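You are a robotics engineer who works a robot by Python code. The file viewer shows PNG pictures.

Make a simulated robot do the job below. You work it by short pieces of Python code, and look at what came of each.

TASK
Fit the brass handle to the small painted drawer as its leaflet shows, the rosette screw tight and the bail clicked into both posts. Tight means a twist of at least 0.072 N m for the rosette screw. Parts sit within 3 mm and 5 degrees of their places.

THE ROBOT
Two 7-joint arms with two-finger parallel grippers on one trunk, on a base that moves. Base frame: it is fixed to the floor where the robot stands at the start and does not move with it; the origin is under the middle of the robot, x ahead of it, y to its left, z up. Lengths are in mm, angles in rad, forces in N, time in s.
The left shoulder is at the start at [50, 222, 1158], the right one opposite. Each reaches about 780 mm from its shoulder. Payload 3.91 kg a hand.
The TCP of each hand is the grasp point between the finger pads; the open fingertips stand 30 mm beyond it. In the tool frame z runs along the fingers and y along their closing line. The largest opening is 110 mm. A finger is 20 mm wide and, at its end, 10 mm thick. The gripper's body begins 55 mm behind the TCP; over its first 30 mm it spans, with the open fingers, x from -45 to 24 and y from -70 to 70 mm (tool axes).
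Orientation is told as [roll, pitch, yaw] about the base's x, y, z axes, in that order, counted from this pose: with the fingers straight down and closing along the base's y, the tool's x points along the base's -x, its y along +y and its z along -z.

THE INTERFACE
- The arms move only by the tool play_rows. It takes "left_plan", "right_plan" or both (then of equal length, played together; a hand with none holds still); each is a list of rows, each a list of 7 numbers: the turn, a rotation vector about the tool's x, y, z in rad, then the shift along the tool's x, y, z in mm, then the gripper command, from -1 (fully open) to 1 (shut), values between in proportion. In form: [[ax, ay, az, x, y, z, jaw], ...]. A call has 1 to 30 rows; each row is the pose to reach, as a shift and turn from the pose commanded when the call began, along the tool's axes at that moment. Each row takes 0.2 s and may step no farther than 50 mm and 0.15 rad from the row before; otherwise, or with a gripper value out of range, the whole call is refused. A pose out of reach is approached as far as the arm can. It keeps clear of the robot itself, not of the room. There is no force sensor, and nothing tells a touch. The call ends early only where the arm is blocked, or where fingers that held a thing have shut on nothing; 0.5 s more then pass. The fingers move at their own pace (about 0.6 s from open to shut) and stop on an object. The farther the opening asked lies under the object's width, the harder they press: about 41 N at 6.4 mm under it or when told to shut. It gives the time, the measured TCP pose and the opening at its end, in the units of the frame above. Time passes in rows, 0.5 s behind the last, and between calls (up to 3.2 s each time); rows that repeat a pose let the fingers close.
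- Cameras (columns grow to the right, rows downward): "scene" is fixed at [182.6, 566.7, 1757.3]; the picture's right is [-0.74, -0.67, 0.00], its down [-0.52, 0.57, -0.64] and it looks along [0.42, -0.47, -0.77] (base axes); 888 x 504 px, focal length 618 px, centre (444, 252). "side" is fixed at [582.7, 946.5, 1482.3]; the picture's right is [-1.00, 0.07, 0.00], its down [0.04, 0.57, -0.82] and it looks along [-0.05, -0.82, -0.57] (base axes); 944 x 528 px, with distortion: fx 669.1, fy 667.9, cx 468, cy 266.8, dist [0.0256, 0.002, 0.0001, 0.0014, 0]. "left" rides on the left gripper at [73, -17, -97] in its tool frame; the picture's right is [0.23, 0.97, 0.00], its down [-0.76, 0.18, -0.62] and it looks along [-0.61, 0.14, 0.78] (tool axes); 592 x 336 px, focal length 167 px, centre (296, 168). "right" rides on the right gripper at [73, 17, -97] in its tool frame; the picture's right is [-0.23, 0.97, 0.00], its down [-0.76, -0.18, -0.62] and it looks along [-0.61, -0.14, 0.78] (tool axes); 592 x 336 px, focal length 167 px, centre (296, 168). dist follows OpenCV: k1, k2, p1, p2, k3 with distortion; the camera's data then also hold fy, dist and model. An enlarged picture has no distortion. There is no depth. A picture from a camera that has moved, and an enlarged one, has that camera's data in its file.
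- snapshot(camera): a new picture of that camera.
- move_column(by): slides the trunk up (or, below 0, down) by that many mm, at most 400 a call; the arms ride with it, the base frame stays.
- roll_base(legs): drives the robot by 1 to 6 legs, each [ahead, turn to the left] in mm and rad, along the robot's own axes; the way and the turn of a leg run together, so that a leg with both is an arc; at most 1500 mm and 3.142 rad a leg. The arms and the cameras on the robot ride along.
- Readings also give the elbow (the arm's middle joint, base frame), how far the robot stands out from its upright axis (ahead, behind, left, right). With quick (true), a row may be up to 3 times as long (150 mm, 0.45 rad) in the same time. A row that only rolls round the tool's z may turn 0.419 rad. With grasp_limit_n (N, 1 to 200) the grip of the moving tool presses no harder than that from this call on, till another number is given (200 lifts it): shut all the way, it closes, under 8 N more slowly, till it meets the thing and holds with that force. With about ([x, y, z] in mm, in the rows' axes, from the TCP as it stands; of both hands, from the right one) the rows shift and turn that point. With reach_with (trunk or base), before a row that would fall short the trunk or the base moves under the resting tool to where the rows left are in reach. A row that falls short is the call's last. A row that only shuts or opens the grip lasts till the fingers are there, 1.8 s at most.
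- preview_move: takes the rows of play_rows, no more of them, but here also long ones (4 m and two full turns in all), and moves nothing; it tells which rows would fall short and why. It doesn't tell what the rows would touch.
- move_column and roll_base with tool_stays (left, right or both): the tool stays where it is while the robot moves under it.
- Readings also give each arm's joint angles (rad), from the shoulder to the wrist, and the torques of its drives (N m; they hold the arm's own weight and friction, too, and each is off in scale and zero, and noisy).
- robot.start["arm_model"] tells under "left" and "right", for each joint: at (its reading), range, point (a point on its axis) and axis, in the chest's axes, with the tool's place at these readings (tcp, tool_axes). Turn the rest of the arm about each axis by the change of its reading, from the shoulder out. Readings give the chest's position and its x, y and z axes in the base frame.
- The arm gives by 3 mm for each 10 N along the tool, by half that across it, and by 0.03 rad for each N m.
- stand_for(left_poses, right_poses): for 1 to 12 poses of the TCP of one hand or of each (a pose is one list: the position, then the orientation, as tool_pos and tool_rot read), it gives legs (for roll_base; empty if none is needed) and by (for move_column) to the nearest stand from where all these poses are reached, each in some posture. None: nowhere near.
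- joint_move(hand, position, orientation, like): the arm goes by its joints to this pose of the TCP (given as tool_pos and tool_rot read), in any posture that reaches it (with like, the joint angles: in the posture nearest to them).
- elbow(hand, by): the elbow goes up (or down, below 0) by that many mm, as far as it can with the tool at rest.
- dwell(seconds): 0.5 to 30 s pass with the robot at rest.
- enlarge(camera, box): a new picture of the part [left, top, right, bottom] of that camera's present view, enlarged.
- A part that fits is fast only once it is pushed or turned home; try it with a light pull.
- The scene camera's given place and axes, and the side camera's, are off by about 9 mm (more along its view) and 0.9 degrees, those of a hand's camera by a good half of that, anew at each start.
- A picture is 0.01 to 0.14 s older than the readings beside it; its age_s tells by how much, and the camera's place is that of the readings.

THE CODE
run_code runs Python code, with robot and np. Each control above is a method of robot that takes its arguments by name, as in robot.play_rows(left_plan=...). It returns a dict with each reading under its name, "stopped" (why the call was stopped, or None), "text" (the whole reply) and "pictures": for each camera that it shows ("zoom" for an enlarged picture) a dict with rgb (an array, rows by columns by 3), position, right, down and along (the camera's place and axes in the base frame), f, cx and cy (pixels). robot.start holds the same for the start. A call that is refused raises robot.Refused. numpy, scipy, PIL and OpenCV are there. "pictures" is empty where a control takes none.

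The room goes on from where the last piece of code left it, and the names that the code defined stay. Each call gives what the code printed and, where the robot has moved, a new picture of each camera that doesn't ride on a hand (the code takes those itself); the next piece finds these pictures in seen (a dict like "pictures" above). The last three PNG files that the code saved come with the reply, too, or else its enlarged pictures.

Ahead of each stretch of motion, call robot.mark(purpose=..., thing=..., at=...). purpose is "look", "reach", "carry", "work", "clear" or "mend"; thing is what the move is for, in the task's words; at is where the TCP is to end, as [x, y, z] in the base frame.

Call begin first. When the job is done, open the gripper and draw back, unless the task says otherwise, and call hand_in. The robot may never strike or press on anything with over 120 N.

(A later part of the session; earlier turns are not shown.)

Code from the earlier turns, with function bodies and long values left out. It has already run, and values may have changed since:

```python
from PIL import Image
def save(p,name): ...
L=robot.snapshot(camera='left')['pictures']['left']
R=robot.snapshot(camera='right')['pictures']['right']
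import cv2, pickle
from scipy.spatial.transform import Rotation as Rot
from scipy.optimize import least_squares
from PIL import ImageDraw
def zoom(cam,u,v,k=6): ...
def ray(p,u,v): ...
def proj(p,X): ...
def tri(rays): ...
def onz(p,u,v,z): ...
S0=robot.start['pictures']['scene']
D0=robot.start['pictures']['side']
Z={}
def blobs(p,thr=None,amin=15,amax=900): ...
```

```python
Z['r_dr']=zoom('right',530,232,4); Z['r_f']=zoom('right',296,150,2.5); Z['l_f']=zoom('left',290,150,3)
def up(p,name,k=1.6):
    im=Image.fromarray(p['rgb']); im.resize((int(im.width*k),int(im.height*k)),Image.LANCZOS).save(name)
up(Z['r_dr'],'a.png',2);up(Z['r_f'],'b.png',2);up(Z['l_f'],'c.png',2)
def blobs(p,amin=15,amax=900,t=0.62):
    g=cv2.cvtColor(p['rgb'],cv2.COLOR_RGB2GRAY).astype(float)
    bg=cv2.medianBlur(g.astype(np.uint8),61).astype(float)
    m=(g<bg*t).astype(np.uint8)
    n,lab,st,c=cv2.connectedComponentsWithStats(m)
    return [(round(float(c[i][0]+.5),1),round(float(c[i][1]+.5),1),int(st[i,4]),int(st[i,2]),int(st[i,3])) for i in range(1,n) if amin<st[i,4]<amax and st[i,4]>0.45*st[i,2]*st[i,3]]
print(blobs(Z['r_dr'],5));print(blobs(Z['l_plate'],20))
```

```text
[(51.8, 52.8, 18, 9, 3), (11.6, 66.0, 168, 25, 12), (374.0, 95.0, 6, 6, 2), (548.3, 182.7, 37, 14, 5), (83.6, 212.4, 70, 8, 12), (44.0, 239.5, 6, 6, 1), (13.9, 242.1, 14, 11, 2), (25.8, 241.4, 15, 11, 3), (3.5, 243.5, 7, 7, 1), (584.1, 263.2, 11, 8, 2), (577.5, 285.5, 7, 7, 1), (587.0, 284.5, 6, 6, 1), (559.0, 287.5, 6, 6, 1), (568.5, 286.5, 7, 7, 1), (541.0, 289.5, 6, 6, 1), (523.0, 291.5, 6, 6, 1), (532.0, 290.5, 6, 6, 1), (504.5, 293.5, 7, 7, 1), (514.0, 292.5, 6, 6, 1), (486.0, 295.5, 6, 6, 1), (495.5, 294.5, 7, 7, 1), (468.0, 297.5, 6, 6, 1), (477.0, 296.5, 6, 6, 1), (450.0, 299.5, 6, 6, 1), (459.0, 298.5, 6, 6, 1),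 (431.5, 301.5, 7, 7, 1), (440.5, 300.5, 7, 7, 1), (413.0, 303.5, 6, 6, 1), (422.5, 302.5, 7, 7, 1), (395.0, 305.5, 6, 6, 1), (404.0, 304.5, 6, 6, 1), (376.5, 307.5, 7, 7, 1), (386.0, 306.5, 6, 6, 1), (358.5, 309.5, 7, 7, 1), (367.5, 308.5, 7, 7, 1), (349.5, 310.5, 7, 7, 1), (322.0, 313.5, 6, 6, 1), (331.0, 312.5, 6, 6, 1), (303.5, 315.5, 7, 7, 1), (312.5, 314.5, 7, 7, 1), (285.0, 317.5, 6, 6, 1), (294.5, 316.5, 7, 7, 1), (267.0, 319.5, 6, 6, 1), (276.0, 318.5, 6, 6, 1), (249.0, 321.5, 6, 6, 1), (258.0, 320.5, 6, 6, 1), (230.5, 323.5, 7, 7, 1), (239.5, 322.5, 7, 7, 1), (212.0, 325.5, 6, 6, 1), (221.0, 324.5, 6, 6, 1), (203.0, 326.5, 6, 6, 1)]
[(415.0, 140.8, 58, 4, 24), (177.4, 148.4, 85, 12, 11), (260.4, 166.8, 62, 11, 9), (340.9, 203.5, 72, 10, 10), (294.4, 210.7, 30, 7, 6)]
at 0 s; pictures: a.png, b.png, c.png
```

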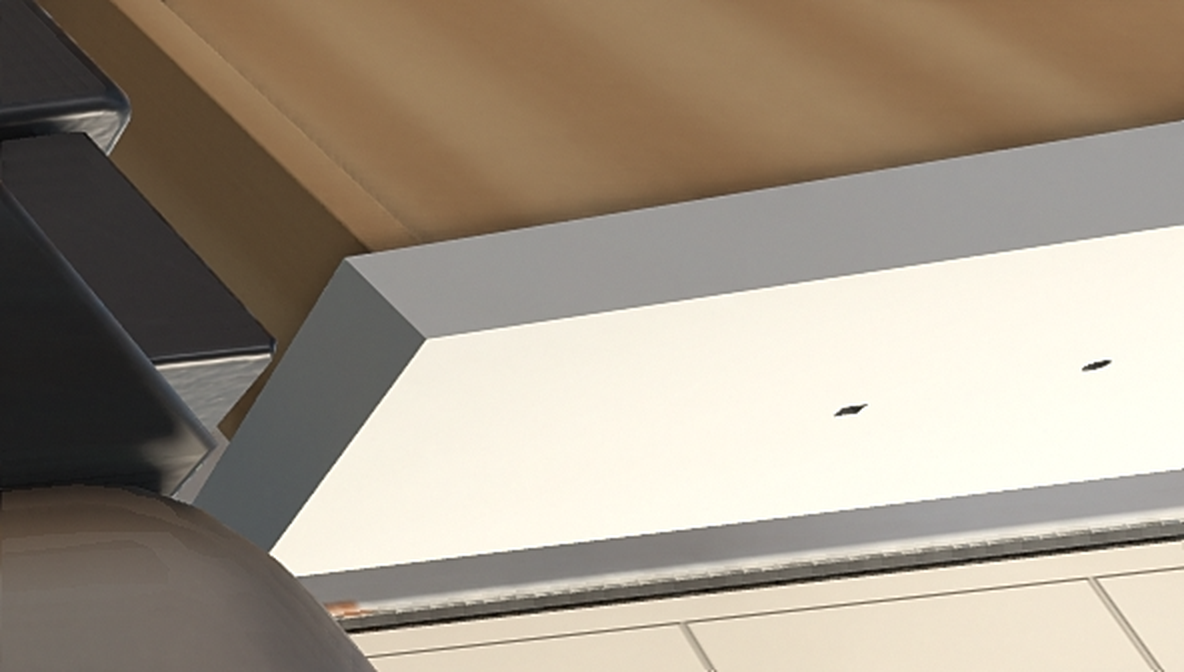

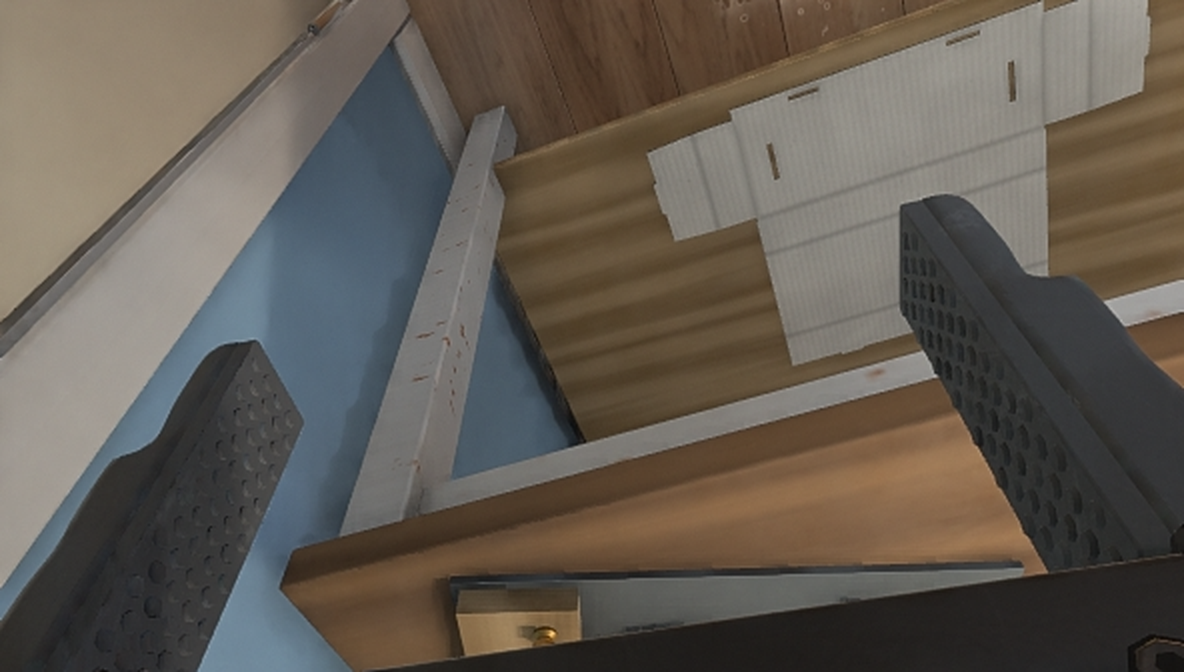

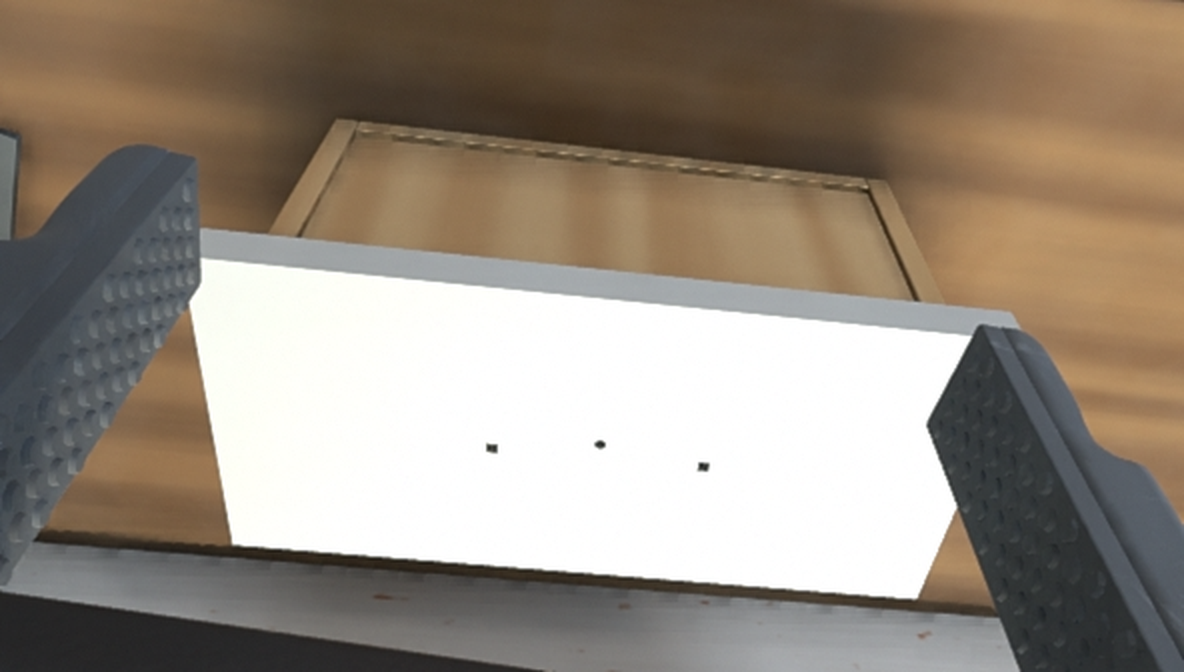

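```python
R0=np.diag([-1.,1,-1])
def Rof(rpy): return Rot.from_euler('xyz',rpy).as_matrix()@R0
def pose(r,h): return np.array(r[h+'_tool_pos'],float),Rof(r[h+'_tool_rot']),float(r[h+'_opening'])
for k in Z: Z[k]['st']=robot.start
CAMS=['scene','side','left','right']
CAL={c:np.zeros(6) for c in CAMS}
def cor(p,cal=None):
    c=(cal or CAL)[p['cam']]
    A=np.stack([p['right'],p['down'],p['along']],1)
    U,_,Vt=np.linalg.svd(A);A=U@Vt
    B=A@Rot.from_rotvec(c[3:]).as_matrix()
    q=dict(p);q['position']=np.array(p['position'])+A@c[:3];q['right'],q['down'],q['along']=B.T
    return q
OBS=[]
def ob(name,s=1.0,**kw):
    for k,v in kw.items(): OBS.append((name,k,v,s))
ob('cFL',s_c=(174.5,150),d_c=(110,314),l_dr=(502.5,303)); ob('cNL',s_c=(575.5,477),d_c=(860.5,202.5))
ob('cFR',d_c2=(180.5,296.5),l_dr=(46.5,266.5)); ob('cNR',d_c2=(743.5,234.5),r_dr=(213.5,169))
ob('hL',.6,s_holes=(333.7,373.9),d_holes=(492.3,405),l_dr=(360.2,215.2))
ob('hC',.6,s_holes=(462.6,264.25),d_holes=(490.5,257.5),l_dr=(291.5,200.4),r_dr=(548.3,182.7))
ob('hR',.6,s_holes=(549.05,132.6),d_holes=(429.1,128.5),l_dr=(219.1,202.9),r_dr=(425.3,205))
ob('pC',s_plate=(362.6,298.7),d_plate=(452.6,347.1),l_plate=(260.4,166.8))
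ob('pR',s_block=(146,436.5),d_plate=(456.25,266.2),l_plate=(177.4,148.4)); ob('pL',l_plate=(340.9,203.5))
ob('b1',1.5,s_block=(497,70),d_block=(350,130),l_block=(181,207)); ob('b2',1.5,s_block=(701.5,249),d_block=(654,149),l_block=(104,33),r_f=(228,307))
ob('b3',1.5,s_block=(560,342),d_block=(630,252),l_block=(257,86),r_f=(290,305.5)); ob('b4',1.5,s_block=(359,155),d_block=(312.5,232),l_block=(310,248))
# tool points: (hand,kind,sx,sy)
ob(('left','tip',1,-1),2,l_f=(98,78.5),d_lf=(416,89)); ob(('left','tip',-1,-1),2,l_f=(100.5,141.5),d_lf=(313,92))
ob(('left','tip',1,1),2,l_f=(490,162)); ob(('left','tip',-1,1),2,l_f=(463.5,212))
ob(('right','tip',1,-1),2,r_f=(129,170)); ob(('right','tip',-1,-1),2,r_f=(152,210)); ob(('right','tip',1,1),2,r_f=(450.5,103)); ob(('right','tip',-1,1),2,r_f=(450.5,156.5))
ob(('left','scr',-1,1),1.5,d_lf=(546.5,70.5),s_lf=(347,215)); ob(('left','scr',1,1),1.5,d_lf=(618.5,68.5),s_lf=(393,256))
ob(('right','scr',-1,1),1.5,s_rf=(405,237)); ob(('right','scr',1,1),1.5,s_rf=(448.5,265))
LEVEL=[['cFL','cNL','cFR','cNR','hL','hC','hR'],['pC','pR','pL'],['b1','b2','b3','b4']]
P={}; TP={'tip':np.array([10,0,30.]),'scr':np.array([6.5,25,-35.])}
def BA(verbose=True):
    global CAL
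    names=sorted({o[0] for o in OBS if isinstance(o[0],str)})
    for n in names:
        if n not in P:
            rs=[ray(cor(Z[k]),*uv) for m,k,uv,s in OBS if m==n]
            P[n]=tri(rs)[0] if len(rs)>1 else rs[0][0]+rs[0][1]*500
    # per-state hand pose noise
    sts=sorted({(Z[k]['st']['time_s'],Z[k]['cam']) for n,k,uv,s in OBS if Z[k]['cam'] in('left','right')}|{(Z[k]['st']['time_s'],n[0]) for n,k,uv,s in OBS if not isinstance(n,str)})
    tk=list(TP)
    x0=np.concatenate([CAL[c] for c in CAMS]+[P[n] for n in names]+[TP[t] for t in tk]+[np.zeros(6*len(sts))])
    def un(x):
        cal={c:x[6*i:6*i+6] for i,c in enumerate(CAMS)};j=24
        p={n:x[j+3*i:j+3*i+3] for i,n in enumerate(names)};j+=3*len(names)
        t={n:x[j+3*i:j+3*i+3] for i,n in enumerate(tk)};j+=3*len(tk)
        e={n:x[j+6*i:j+6*i+6] for i,n in enumerate(sts)}
        return cal,p,t,e
    def f(x,det=False):
        cal,p,t,e=un(x);res=[];cc={};D=[]
        for n,k,uv,s in OBS:
            if k not in cc:
                q=cor(Z[k],cal)
                if q['cam'] in('left','right'):
                    ee=e[(q['st']['time_s'],q['cam'])];Re=Rot.from_rotvec(ee[3:]).as_matrix();T=pose(q['st'],q['cam'])[0]
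                    q['position']=T+ee[:3]+Re@(q['position']-T)
                    for a in('right','down','along'):q[a]=Re@q[a]
                cc[k]=q
            if isinstance(n,str): X=p[n]
            else:
                T,R,o=pose(Z[k]['st'],n[0]);a=t[n[1]];ee=e[(Z[k]['st']['time_s'],n[0])]
                v=R@np.array([n[2]*a[0],n[3]*(a[1]+o/2),a[2]]) if n[1] in('tip','scr') else R@a
                X=T+ee[:3]+v+np.cross(ee[3:],v)
            d=proj(cc[k],X)-uv;res+=list(d/s);D.append((n,k,d.round(1)))
        if det:return D
        for c in CAMS:
            k=1 if c in('scene','side') else .6
            res+=list(cal[c]/(k*np.array([5,5,8,.009,.009,.009])))
        for g in LEVEL:
            z=np.array([p[n][2] for n in g if n in p]);res+=list((z-z.mean())/.1)
        for ee in e.values(): res+=list(ee/np.array([.3,.3,.3,.001,.001,.001]))
        res+=list((t['tip']-[10,0,30])/.6)
        a=p['cFL']-p['cNL'];b=p['cFR']-p['cNR'];c=p['cNL']-p['cNR'];res+=list((a-b)/.2)+[a@c/np.linalg.norm(c)/.2]
        return np.array(res)
    s=least_squares(f,x0,x_scale='jac');CAL,p,t,e=un(s.x);P.update(p);TP.update(t)
    sd=un(np.sqrt(np.diag(np.linalg.pinv(s.jac.T@s.jac))))
    print('cost',2*s.cost,'dof',len(s.fun)-len(x0))
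    for c in CAMS:print(c,CAL[c][:3],CAL[c][3:]*1000,sd[0][c][:3],sd[0][c][3:]*1000)
    if verbose:
        for n in names:print(n,P[n].round(1),sd[1][n].round(1))
    print(TP);print({k:(v*[1,1,1,1e3,1e3,1e3]).round(1) for k,v in e.items()});print([d for d in f(s.x,True) if np.abs(d[2]).max()>1.8])
BA()
```

```text
cost 23.926739750688203 dof 87
scene [-1.46  -0.773 -8.205] [-16.408  -1.541   2.334] [1.699 1.805 1.617] [1.989 1.972 1.427]
side [-4.435  1.926  2.575] [ 3.555 -4.923 -1.341] [1.209 1.303 2.649] [1.672 1.504 1.913]
left [ 5.352 -0.584  2.435] [-2.244  5.559 -1.4  ] [0.442 0.616 0.967] [2.522 2.109 1.364]
right [ 1.772 -3.572  0.326] [-2.592 -1.377  0.284] [0.48  0.761 1.154] [3.424 1.99  1.644]
b1 [ 619.3 -176.5  820.3] [1.3 1.5 1.6]
b2 [ 521.5 -157.6  820.3] [1.  1.3 1.6]
b3 [532.8 -95.4 820.3] [1.  1.2 1.6]
b4 [ 630.9 -114.8  820.3] [1.3 1.3 1.6]
cFL [614.5 534.  947.6] [1.  0.9 1. ]
cFR [645.5 265.6 947.6] [1.  0.7 1. ]
cNL [491.2 519.7 947.6] [0.7 0.8 1. ]
cNR [522.3 251.3 947.6] [0.6 0.5 1. ]
hC [565.5 392.3 947.6] [0.8 0.6 1. ]
hL [567.1 430.8 947.6] [0.8 0.7 1. ]
hR [575.8 355.2 947.6] [0.8 0.6 1. ]
pC [610.5  59.5 818.2] [1.1 0.9 1.5]
pL [623.6  95.9 818.2] [1.3 0.9 1.5]
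pR [609.2  20.9 818.2] [1.1 0.9 1.5]
{'tip': array([ 9.729,  0.552, 29.875]), 'scr': array([  5.553,  16.195, -48.36 ])}
{(0.0, 'left'): array([-0.1, -0. , -0. ,  0.2,  0. , -0.1]), (0.0, 'right'): array([ 0.1, -0. ,  0. , -0.1, -0.1, -0.2])}
[(('right', 'tip', -1, 1), 'r_f', array([-0.1, -2. ]))]
at 0 s; pictures: none, as the robot has not moved
```

```python
def Rz(a): return Rot.from_euler('z',a).as_matrix()
def ortho(p,C,ex,ey,w,h,s=8,grid=5):
    # ex -> picture right, ey -> picture up
    q=cor(p);u,v=np.meshgrid((np.arange(w*s)+.5)/s-w/2,h/2-(np.arange(h*s)+.5)/s)
    X=np.array(C)+u[...,None]*np.array(ex)+v[...,None]*np.array(ey)
    uv=proj(q,X)-.5
    im=cv2.remap(p['rgb'],uv[...,0].astype('f4'),uv[...,1].astype('f4'),cv2.INTER_CUBIC)
    im=Image.fromarray(im);d=ImageDraw.Draw(im,'RGBA')
    if grid:
        for a in range(-int(w/2//grid)*grid,int(w/2)+1,grid):
            d.line([((a+w/2)*s,0),((a+w/2)*s,h*s)],fill=(255,0,0,130) if a==0 else (0,255,255,50));d.text(((a+w/2)*s+2,0),str(a),fill=(255,255,255,255))
        for a in range(-int(h/2//grid)*grid,int(h/2)+1,grid):
            d.line([(0,(h/2-a)*s),(w*s,(h/2-a)*s)],fill=(255,0,0,130) if a==0 else (0,255,255,50));d.text((0,(h/2-a)*s),str(a),fill=(255,255,255,255))
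    return np.array(im)
def cat(ims,name,ax=1): Image.fromarray(np.concatenate(ims,ax)).save(name)
ym=-0.190; M=Rz(ym)
cat([ortho(Z[k],P['pC'],M[:,0],M[:,1],80,120,6) for k in('s_plate','d_plate','l_plate')],'a.png')
def T3(**kw): return tri([ray(cor(Z[k]),*v) for k,v in kw.items()])
print('bail endL',T3(s_block=(186,355),d_block=(349,418),l_block=(489,267)))
print('bail endR',T3(s_block=(390,230),d_block=(403,258),l_block=(321,213)))
print('bail kneeL',T3(s_block=(223,332),d_block=(360,386),l_block=(459,257)))
print('bail kneeR',T3(s_block=(353,252),d_block=(394,287),l_block=(354,223)))
print('bail mid',T3(s_block=(352,356),d_block=(480,349),l_block=(396,192)))
print('postF base',T3(s_block=(434.5,162),d_block=(379,204),l_block=(263,211)))
print('postN base',T3(s_block=(565.5,280),d_block=(579.5,217),l_block=(222,105)))
print('postF head',T3(s_block=(437,139),d_block=(377.5,174),l_block=(245,216)))
print('postN head',T3(s_block=(569,258),d_block=(579,186),l_block=(202,110)))
print('screw',T3(s_block=(556,176),d_block=(492,157),l_block=(182,144)))
```

```text
bail endL (array([619.549, -11.202, 820.147]), [0.2, 0.1, 0.14])
bail endR (array([602.78 , -95.31 , 821.549]), [0.47, 0.15, 0.43])
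bail kneeL (array([616.154, -26.164, 820.996]), [0.34, 0.1, 0.37])
bail kneeR (array([605.902, -79.984, 820.914]), [0.12, 0.16, 0.18])
bail mid (array([580.345, -48.205, 818.429]), [0.48, 0.35, 0.8])
postF base (array([ 610.081, -129.301,  820.664]), [0.37, 0.23, 0.5])
postN base (array([ 547.182, -117.478,  820.808]), [0.46, 0.37, 0.76])
postF head (array([ 610.204, -129.997,  830.909]), [0.39, 0.14, 0.44])
postN head (array([ 547.229, -117.103,  832.057]), [0.19, 0.09, 0.18])
screw (array([ 573.844, -147.33 ,  825.402]), [0.14, 0.1, 0.19])
at 0 s; pictures: a.png
```

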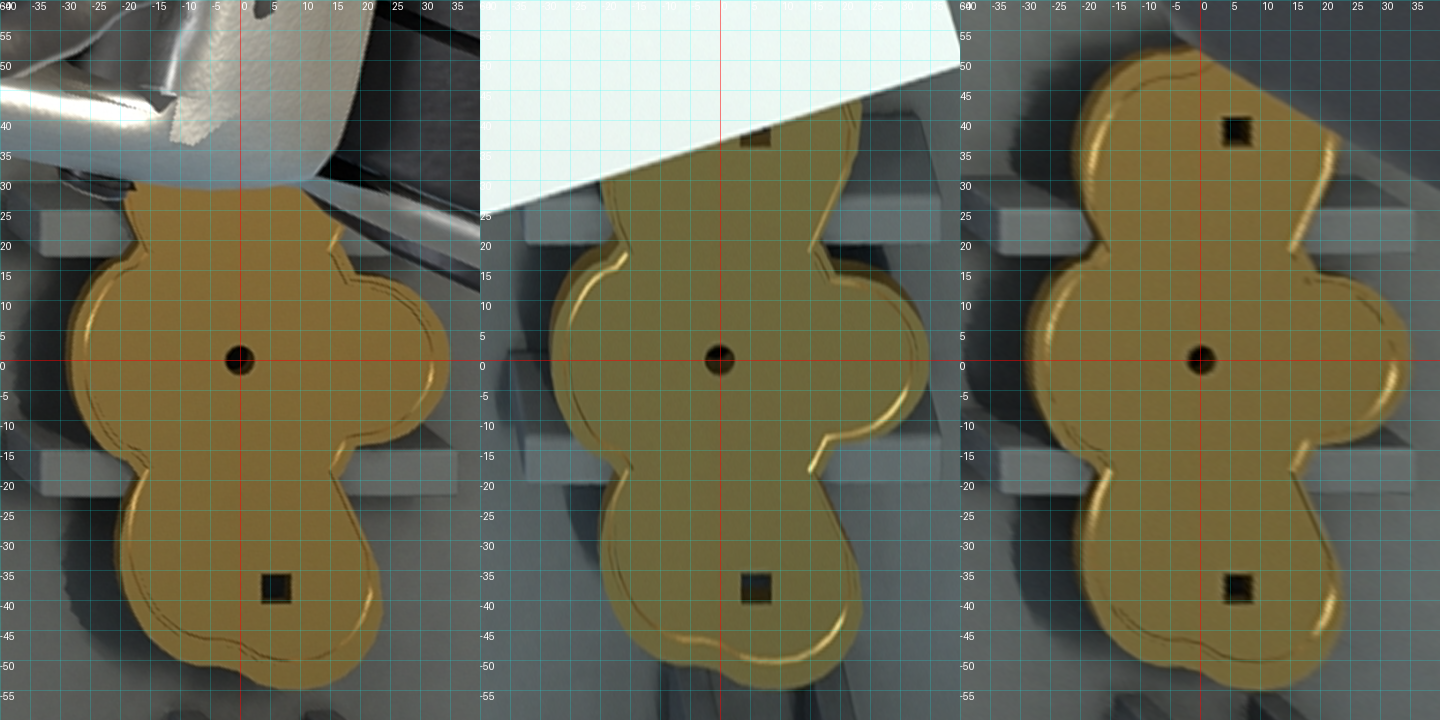

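```python
Cb=np.array([611.1,-53.1,820.7])
cat([ortho(Z[k],Cb,M[:,0],M[:,1],80,100,6) for k in('s_block','d_block','l_block')],'a.png')
up_=np.array([0,0,1.])
def elev(k,C,w=24,h=30,s=16):
    q=cor(Z[k]) if isinstance(k,str) else cor(k);d=np.array(C)-q['position'];ex=np.cross(d,up_);ex/=np.linalg.norm(ex)
    return ortho(Z[k] if isinstance(k,str) else k,C,ex,up_,w,h,s)
cat([np.concatenate([elev(k,C) for C in([610.1,-129.7,830],[547.2,-117.3,830],[573.8,-147.3,830])],1) for k in('d_block','s_block')],'b.png',0)
S0['cam']='scene';D0['cam']='side';L['cam']='left';R['cam']='right'
Z['S0']=S0;Z['D0']=D0;Z['L0']=L;Z['R0']=R
for k in Z: Z[k].setdefault('st',robot.start)
print('tcorner',T3(S0=(595,228),d_block=(686,58),r_f=(140,294)))
for uv in[(472,204),(593,527),(293,219),(272,527)]: print(onz(cor(D0),*uv,800))
print('door frame foot',onz(cor(S0),586,420,0),onz(cor(S0),603,427,0),onz(cor(S0),650,450,0),onz(cor(D0),560,437,0),onz(cor(D0),845,407,0))
print('wall/board corner',T3(S0=(452,158),D0=(293,219)))
print('leg foot',onz(cor(Z['r_f']),252,53,0),'shelf corner',ray(cor(Z['r_f']),248,83))
cat([ortho(Z[k],[300,0,0],[1,0,0],[0,1,0],900,1000,1,100)[::1,::1] for k in('R0','D0')],'c.png')
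```

```text
tcorner (array([ 504.696, -255.031,  798.019]), [0.76, 0.45, 0.57])
[ 505.845 -251.367  800.   ]
[418.091 499.94  800.   ]
[ 863.357 -214.411  800.   ]
[782.916 476.904 800.   ]
door frame foot [ 373.778 -276.45     0.   ] [ 323.788 -291.718    0.   ] [ 183.828 -323.2      0.   ] [ 250.801 -313.18     0.   ] [-612.626 -372.744    0.   ]
wall/board corner (array([ 863.681, -215.808,  799.17 ]), [0.01, 0.01])
leg foot [ 514.329 -199.375    0.   ] shelf corner (array([ 201.576,  -11.286, 1095.222]), array([ 0.327, -0.187, -0.926]))
at 0 s; pictures: a.png, b.png, c.png
```

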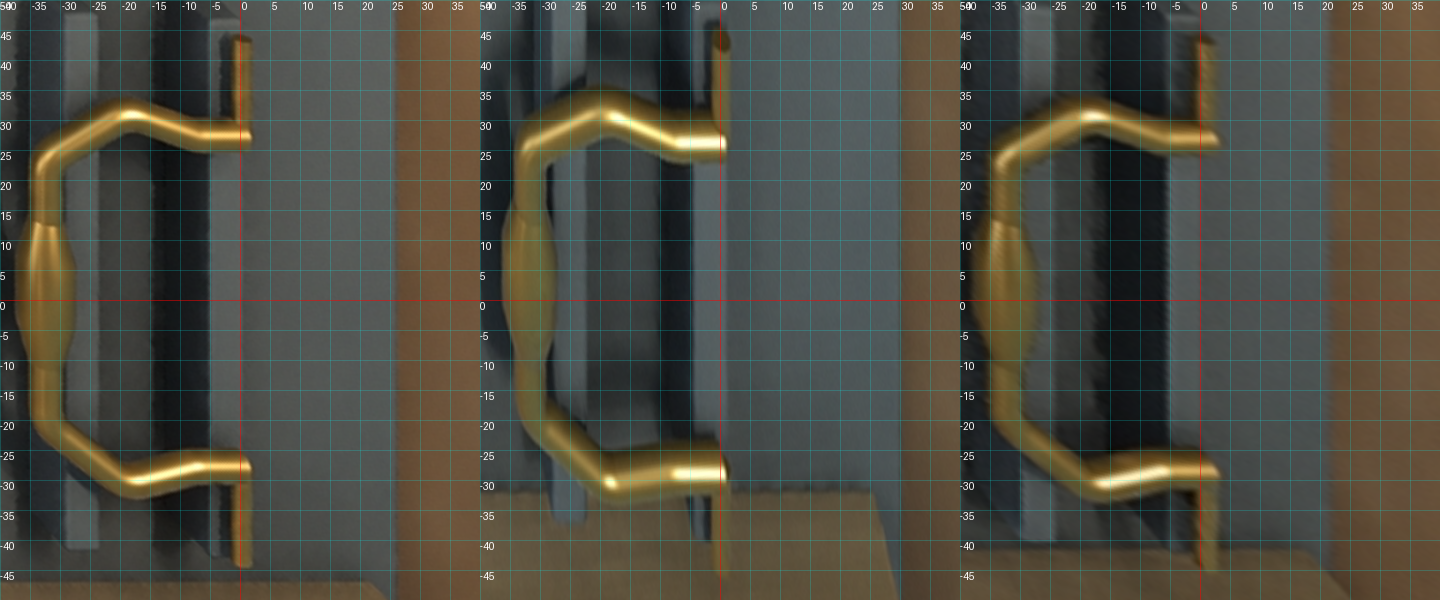

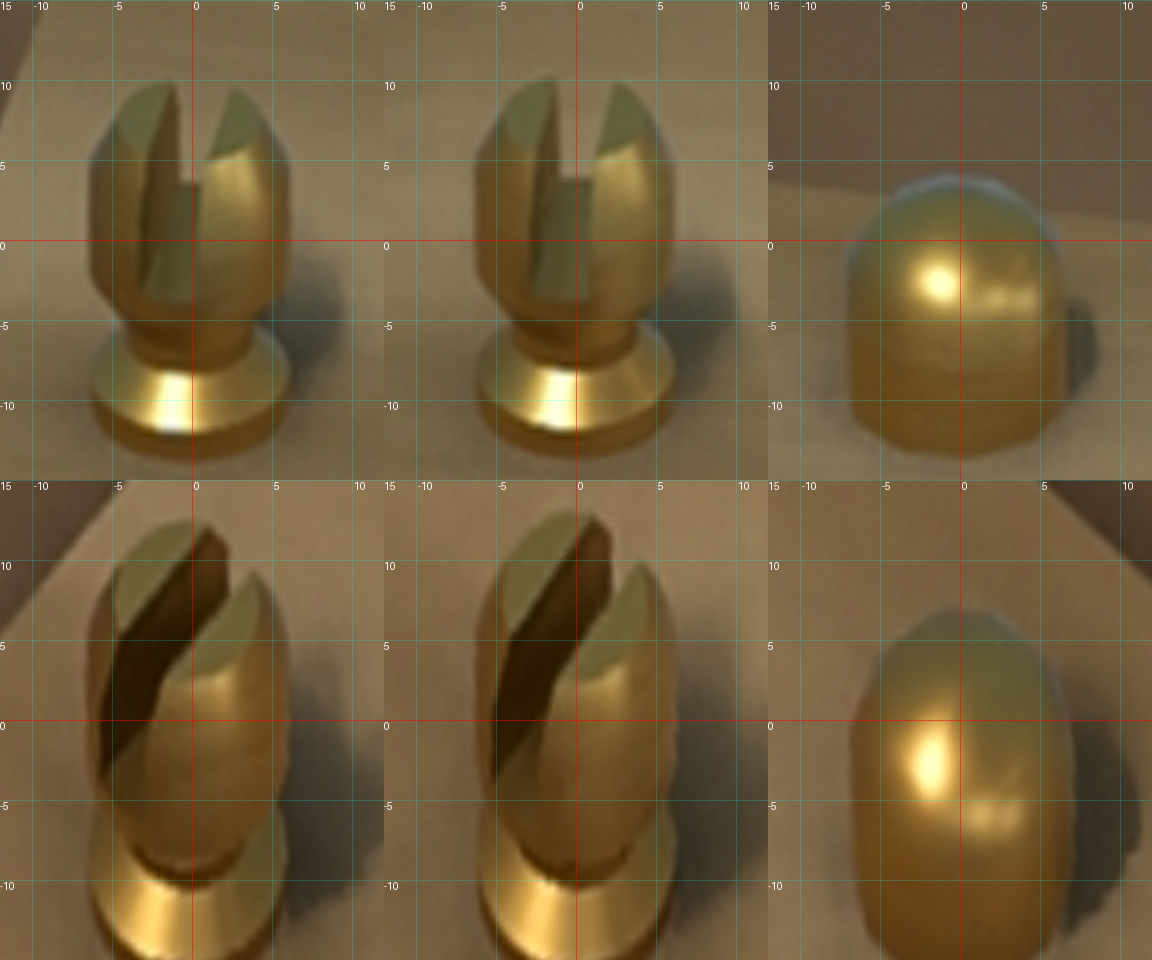

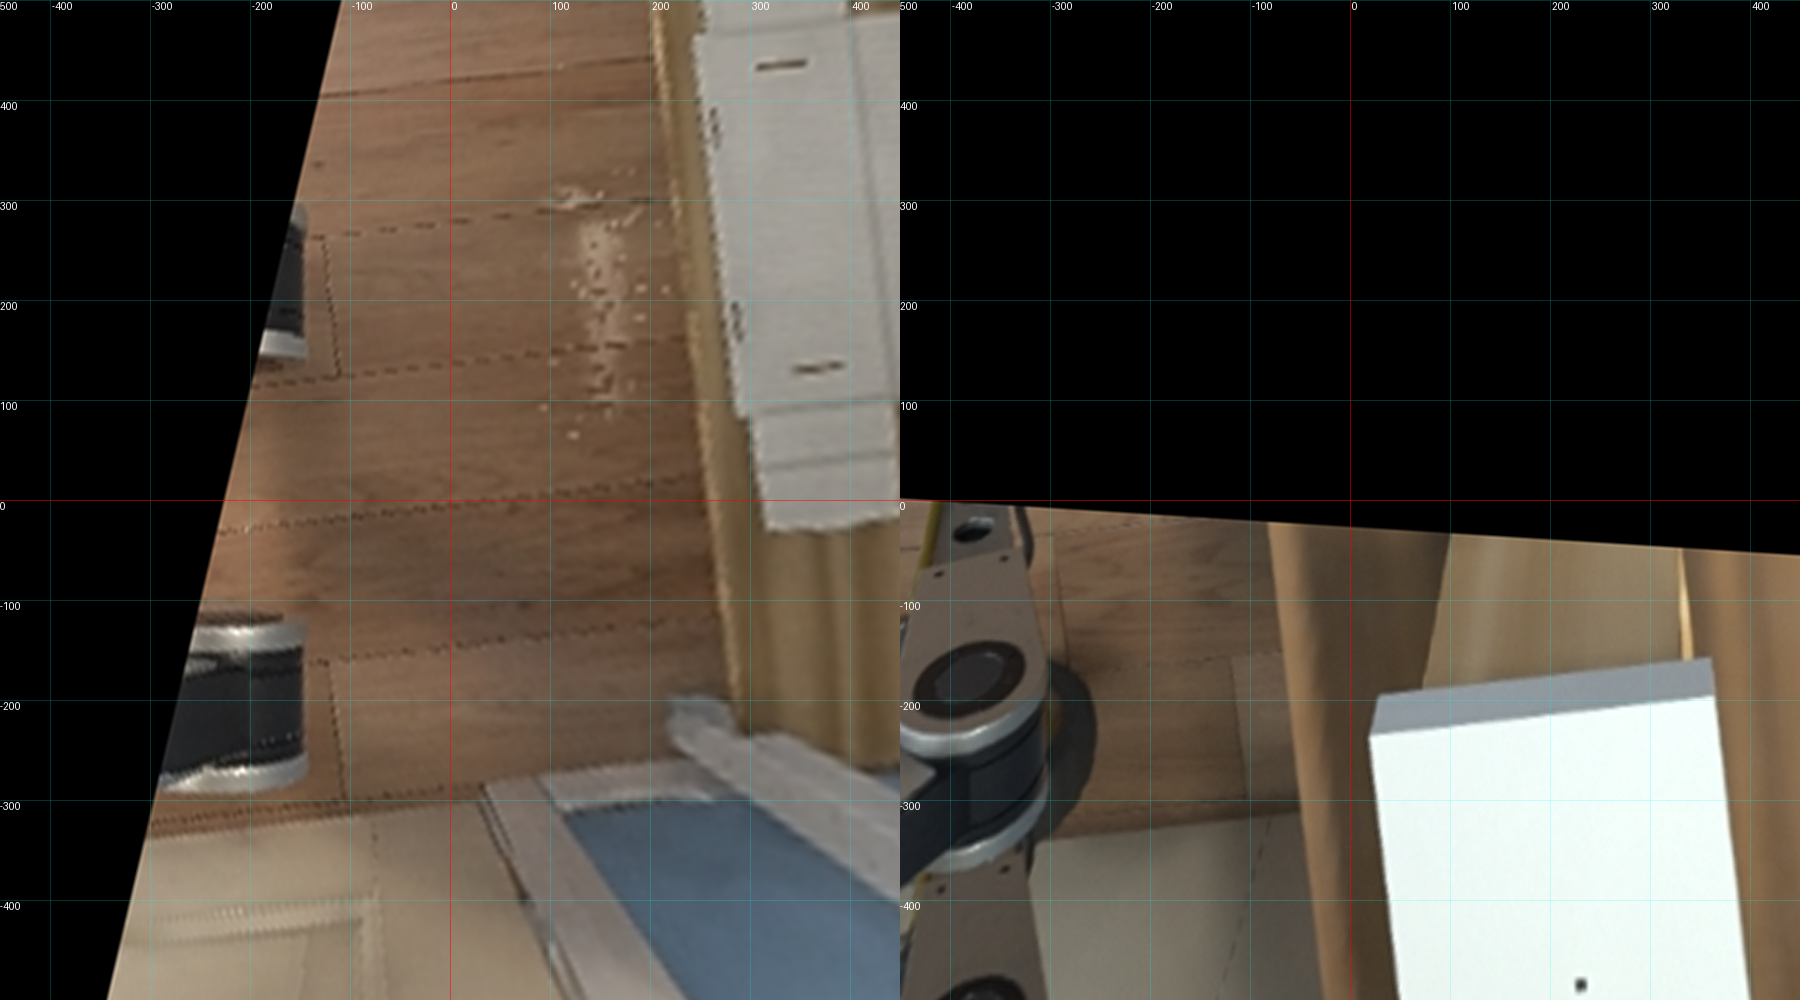

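```python
yd=0.1148
poses=[[614,59,845,0,0,-np.pi/2+ym],[569,393,978,0,0,-np.pi/2+yd],[574,-147,852,0,0,-np.pi/2+ym],[610,-130,857,0,0,np.pi+ym],[567,431,990,0,0,-np.pi+yd],[567,431,1040,0,0,-np.pi+yd]]
print(robot.stand_for(right_poses=poses)['text'])
print(robot.stand_for(left_poses=poses)['text'])
T,Rr,o=pose(robot.start,'right')
d=Rr.T@(np.array([560,40,900])-T)
print(robot.preview_move(right_plan=[[0,0,1.76,*d,-0.5]]))
r=robot.enlarge(camera='side',box=[540,0,944,300]); save(r['pictures']['zoom'],'a.png')
r=robot.enlarge(camera='scene',box=[580,0,888,350]); save(r['pictures']['zoom'],'b.png')
```

```text
legs: [[0.0, 1.107], [335.4, 0.0], [0.0, -0.845]]
by: 0.0
legs: [[150.0, 0.0], [0.0, -0.524]]
by: 0.0
{'stopped': None, 'text': 'every row is in reach', 'every row is in reach': '', 'pictures': {}}
at 0 s; pictures: scene, side, a.png, b.png
```

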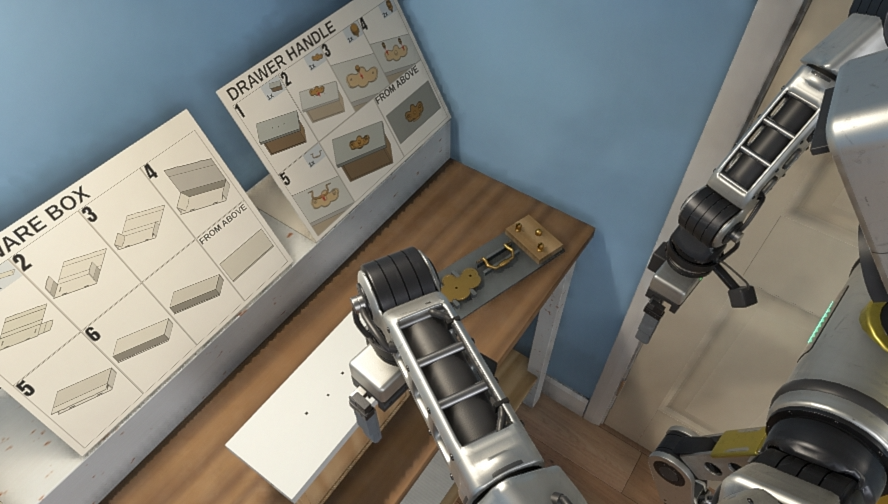

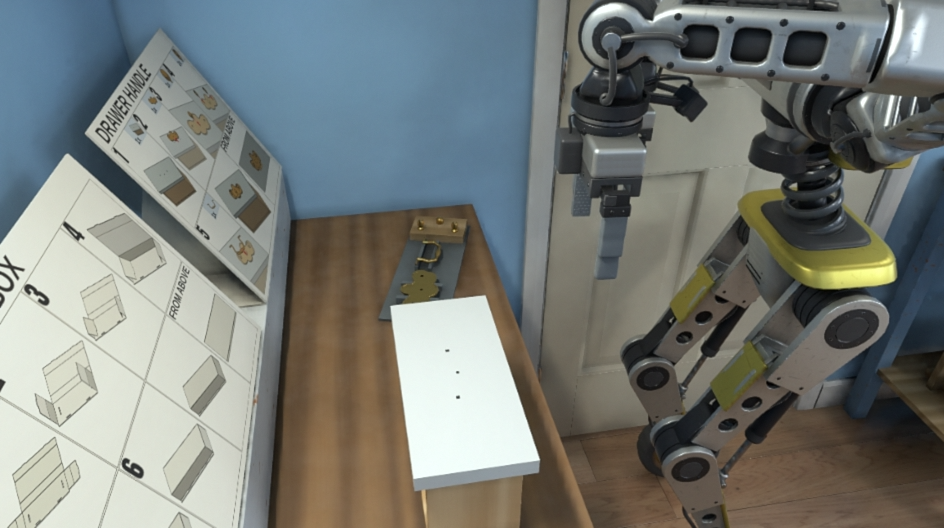

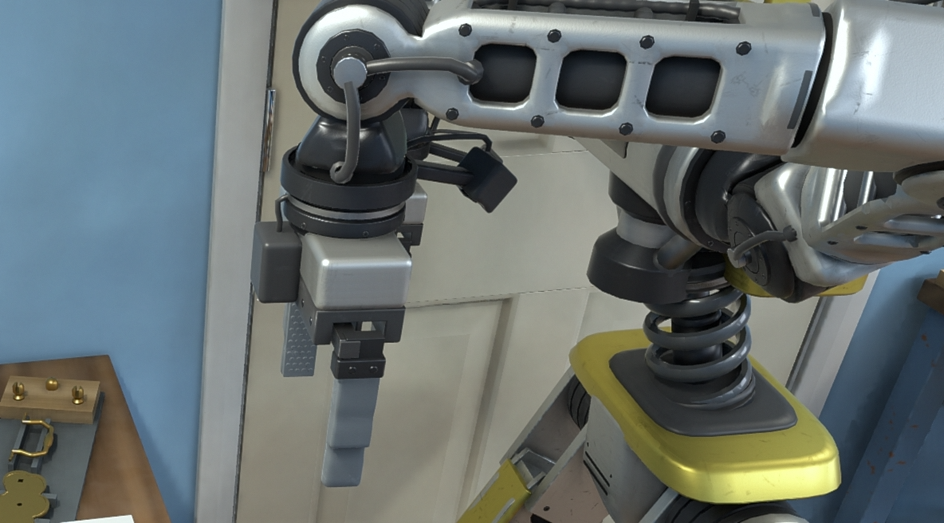

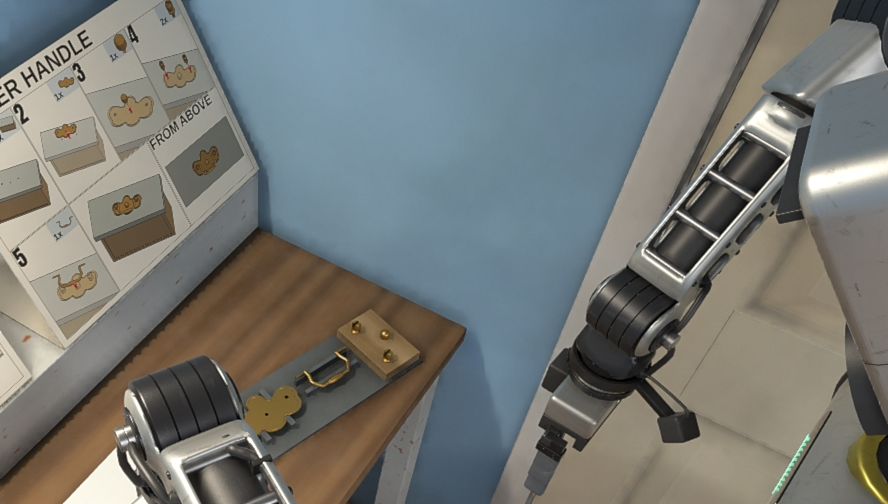

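```python
robot.mark(purpose='reach',thing='brass handle backplate',at=[405,355,1000])
st=robot.roll_base(legs=[[83,1.38],[200,0],[62,-1.03]]); print(st['text'])
```

```text
time_s: 7.7
left_tool_pos: [400.0, 783.1, 1127.6]
left_tool_rot: [0.0, -0.001, 0.358]
left_opening: 109.8
left_joint angles: [-0.482, 2.194, 0.593, 1.641, 2.114, -1.553, 0.393]
left_joint torques: [7.29, 8.06, 3.64, -2.17, 0.03, 0.21, 0.03]
left_elbow: [113.5, 775.1, 1312.3]
right_tool_pos: [403.1, 363.1, 1000.8]
right_tool_rot: [0.001, 0.001, 0.357]
right_opening: 110.0
right_joint angles: [2.567, 0.045, -2.292, 2.21, -0.737, 0.7, -1.784]
right_joint torques: [7.6, 3.12, 2.07, -2.48, -0.02, -0.01, -0.02]
right_elbow: [418.9, 165.0, 1399.9]
trunk travel left (down, up): [-400.0, 83.0]
robot x, y, heading: [133.4, 296.4, 0.359]
stands out: [467.0, 293.0, 529.0, 293.0]
chest position: [131.3, 295.2, 1157.4]
chest axes: [[0.9374, 0.3483, 0.0003], [-0.3483, 0.9374, -0.0003], [-0.0004, 0.0002, 1.0]]
at 8 s; pictures: scene, side
```

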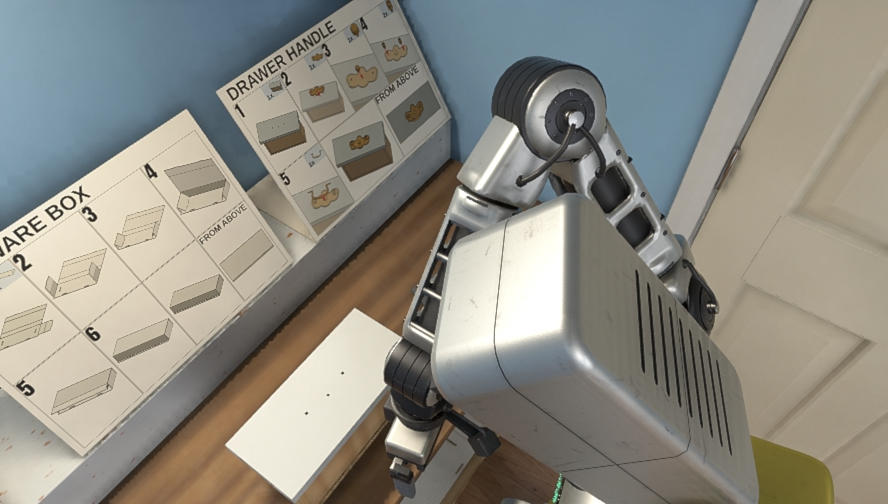

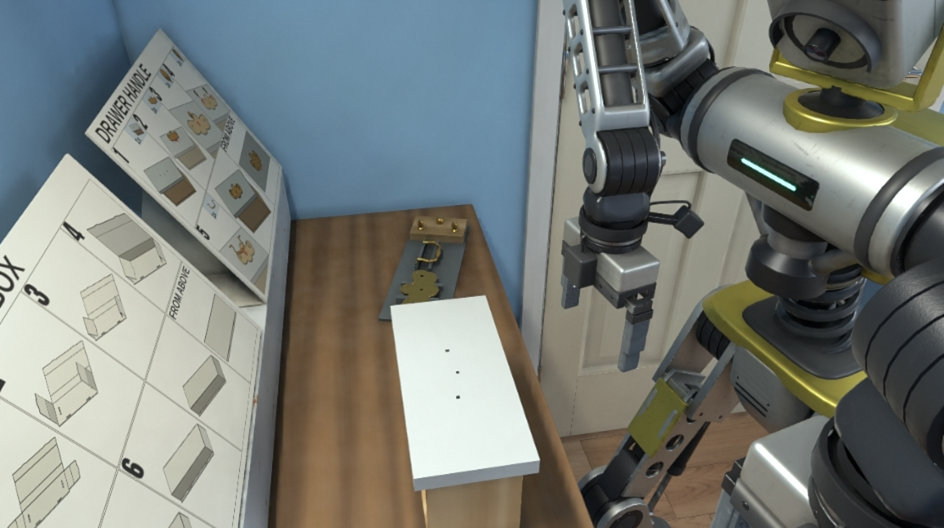

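```python
CAM0={'scene':S0,'side':D0}
def look(key,cam,X,k=6):
    if cam in CAM0: p=CAM0[cam]
    else:
        p=robot.snapshot(camera=cam)['pictures'][cam];p['cam']=cam;p['st']=st;Z[key+'_full']=p
    u,v=proj(cor(p),X)
    z=zoom(cam,u,v,k);z['st']=st;Z[key]=z;return z
def tool(x,y,z,h='right'):
    T,R_,o=pose(st,h);return T+R_@np.array([x,y,z],float)
save(look('d1','side',tool(0,55,-10)),'a.png');save(look('s1','scene',tool(0,55,-10)),'b.png')
look('r1','right',tool(0,0,30),2);up(Z['r1'],'c.png',2)
for k in('d1','s1'):print([proj(cor(Z[k]),tool(s*5.55,71.2,-48.4)) for s in(-1,1)])
```

```text
[array([533.731, 156.262]), array([587.445, 139.393])]
[array([371.039, 345.028]), array([424.275, 366.402])]
at 8 s; pictures: a.png, b.png, c.png
```

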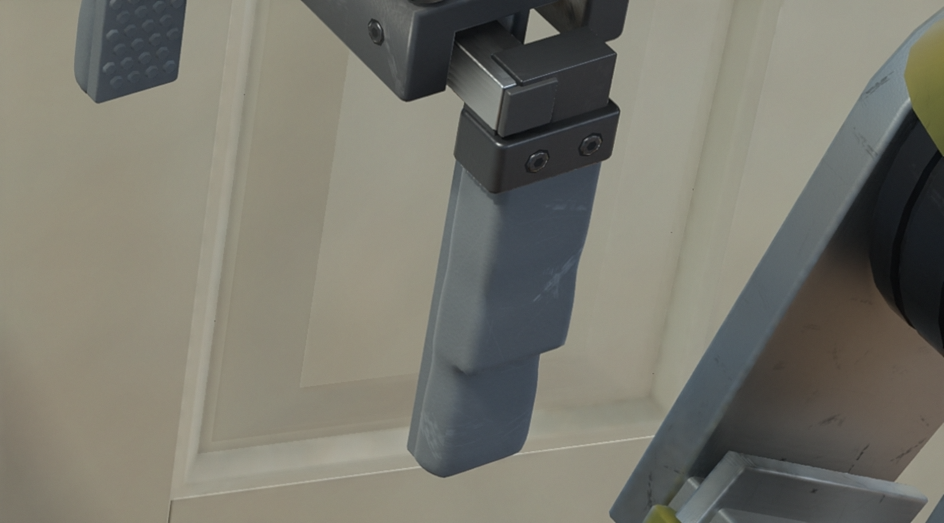

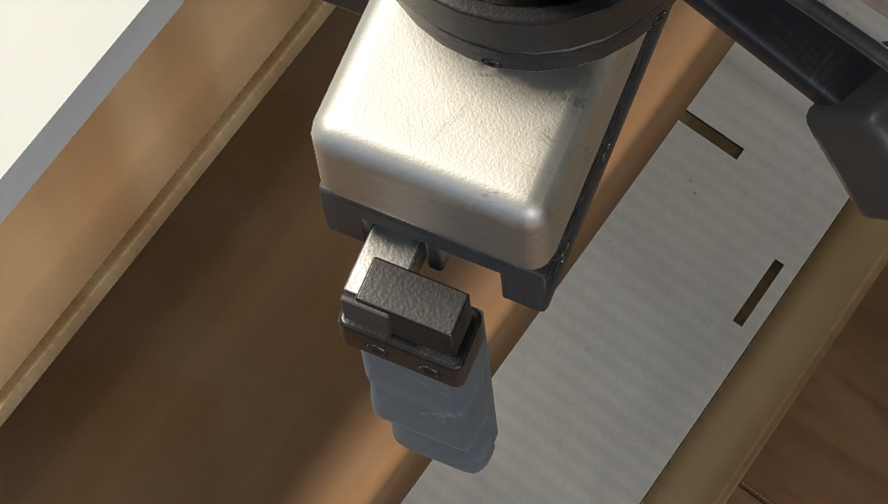

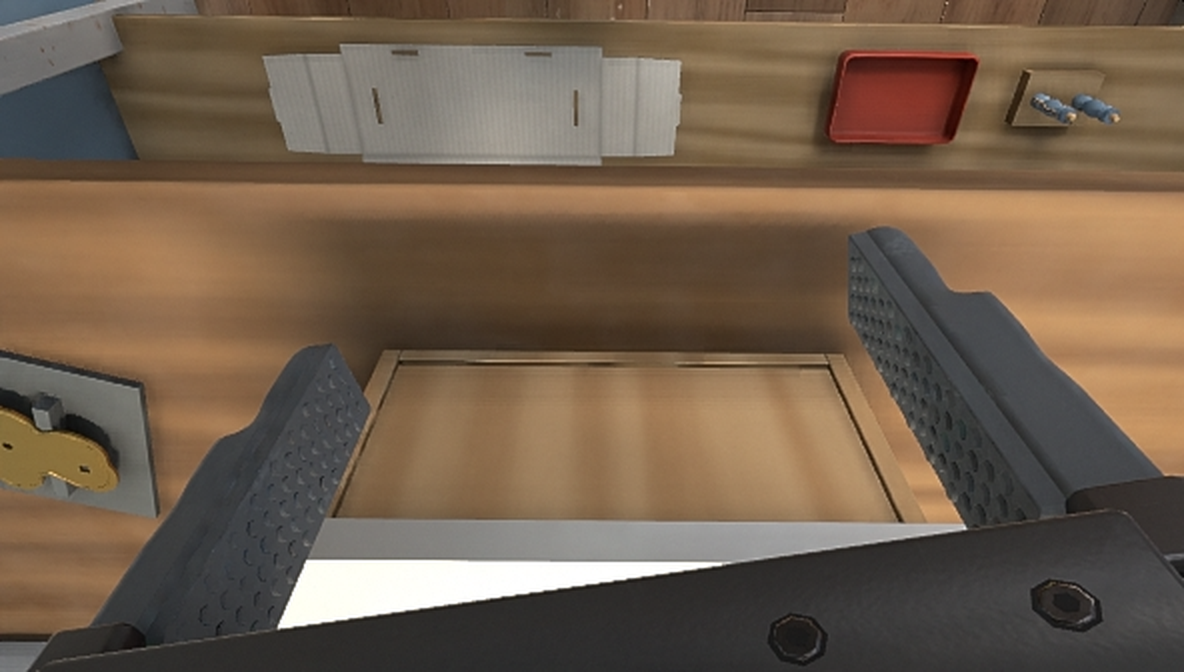

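```python
ob(('right','scr',-1,1),1.5,d1=(537.5,162),s1=(375,349)); ob(('right','scr',1,1),1.5,d1=(590.5,145),s1=(429,371.5))
ob(('right','tip',-1,-1),2,d1=(97,103));ob(('right','tip',1,-1),2,d1=(177.5,79))
ob('pL',r1=(42,234.5));ob('pC',r1=(4,223))
BA(False)
from scipy.interpolate import PchipInterpolator
def jaw(op): return float(np.clip(1-2*op/110,-1,1))
def Ry(yaw): return Rz(yaw)@R0
CMD={'p':np.array(st['right_tool_pos'],float),'rpy':np.array(st['right_tool_rot'],float),'op':110.}
def report(r):
    print('t',r['time_s'],'stop',r['stopped'],'pos',r['right_tool_pos'],'rot',r['right_tool_rot'],'op',r['right_opening'],'| cmd',CMD['p'].round(2),CMD['rpy'].round(3),'dev',(np.array(r['right_tool_pos'])-CMD['p']).round(1))
    print('   q',r['right_joint angles'],'tq',r['right_joint torques'],'elbow',r['right_elbow'],'chest',r['chest position'])
def mkrows(seq):
    Rc=Rof(CMD['rpy']);rows=[]
    for p,rpy,op in seq:
        rv=Rot.from_matrix(Rc.T@Rof(rpy)).as_rotvec()
        rows.append([*map(float,rv),*map(float,Rc.T@(np.array(p)-CMD['p'])),jaw(op)])
    return rows
LOG=[]
def play(seq,**kw):
    global st
    st=robot.play_rows(right_plan=mkrows(seq),**kw)
    p,rpy,op=seq[-1];CMD.update(p=np.array(p,float),rpy=np.array(rpy,float),op=op);report(st);LOG.append((dict(CMD),st));return st
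def path(wps,v=32,w=0.14,n=None):
    # wps: (pos,yaw or rpy,opening); smooth, eased
    W=[np.r_[CMD['p'],CMD['rpy'],CMD['op']]]+[np.r_[p,([0,0,y] if np.isscalar(y) else y),o] for p,y,o in wps];W=np.array(W)
    d=np.maximum(np.linalg.norm(np.diff(W[:,:3],axis=0),axis=1)/v,np.linalg.norm(np.diff(W[:,3:6],axis=0),axis=1)/w)+1e-3
    s=np.r_[0,np.cumsum(d)];F=PchipInterpolator(s,W);N=n or max(2,int(np.ceil(s[-1])))
    while True:
        t=np.arange(N+1)/N;a=min(.5,2.5/N)
        e=np.where(t<a,t*t/(2*a),np.where(t>1-a,1-a-(1-t)**2/(2*a),t-a/2))/(1-a)
        Q=F(e*s[-1]);dq=np.diff(Q,axis=0)
        if n or (np.linalg.norm(dq[:,:3],axis=1).max()<=v*1.25 and np.linalg.norm(dq[:,3:6],axis=1).max()<=.148):break
        N+=1
    return [(q[:3],q[3:6],q[6]) for q in Q[1:]]
def go(wps,v=32,n=None,**kw):
    seq=path(wps,v,n=n);assert len(seq)<=30,len(seq)
    t=robot.preview_move(right_plan=mkrows(seq))['text']
    assert t.startswith('every row'),t
    print(len(seq),'rows');return play(seq,**kw)
a=P['pL']-P['pR'];ym=np.arctan2(-a[0],a[1]);M=Rz(ym);print(ym,P['pC'])
G=P['pC']+M@[3.4,0,0]
robot.mark(purpose='reach',thing='brass handle backplate',at=[*map(float,G[:2]),845])
go([([490,175,995],-0.85,95),([G[0]-4,G[1]+5,915],ym-np.pi/2+.03,80),([G[0],G[1],868],ym-np.pi/2,78)])
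```

```text
cost 32.372907407783174 dof 103
scene [-2.441  0.552 -7.382] [-14.834  -0.369   3.42 ] [1.253 1.445 1.22 ] [1.56  1.451 1.227]
side [-4.537  2.23   4.228] [ 4.561 -4.71  -0.032] [1.14  1.156 1.745] [1.299 1.383 1.542]
left [ 5.586 -0.623  2.469] [-2.644  4.044 -1.439] [0.413 0.599 0.851] [2.242 1.856 1.337]
right [ 1.771 -3.7    0.117] [-3.905 -1.285  0.85 ] [0.452 0.732 0.82 ] [2.978 1.48  1.335]
{'tip': array([ 9.697,  0.517, 29.85 ]), 'scr': array([  5.552,  16.247, -47.941])}
{(0.0, 'left'): array([ 0.1, -0. ,  0.3,  0.5,  0.1, -0.3]), (0.0, 'right'): array([ 0.2,  0.1,  0. , -0.1, -0.1, -0.3]), (7.7, 'right'): array([-0.3, -0.1, -0.3, -0.2, -0.1,  0. ])}
[(('right', 'tip', -1, 1), 'r_f', array([-0.5, -2.2]))]
-0.18955527437042052 [610.237  59.451 819.368]
22 rows
t 12.6 stop None pos [612.4, 56.9, 867.0] rot [-0.002, -0.001, -1.758] op 80.0 | cmd [613.58  58.81 868.  ] [ 0.    0.   -1.76] dev [-1.2 -1.9 -1. ]
   q [1.758, 1.365, -2.129, 1.899, -1.658, 1.206, -0.489] tq [7.41, -1.77, 5.71, 0.42, -0.03, 0.01, 0.02] elbow [430.6, -138.9, 1161.8] chest [131.7, 295.0, 1157.4]
at 13 s; pictures: scene, side
```

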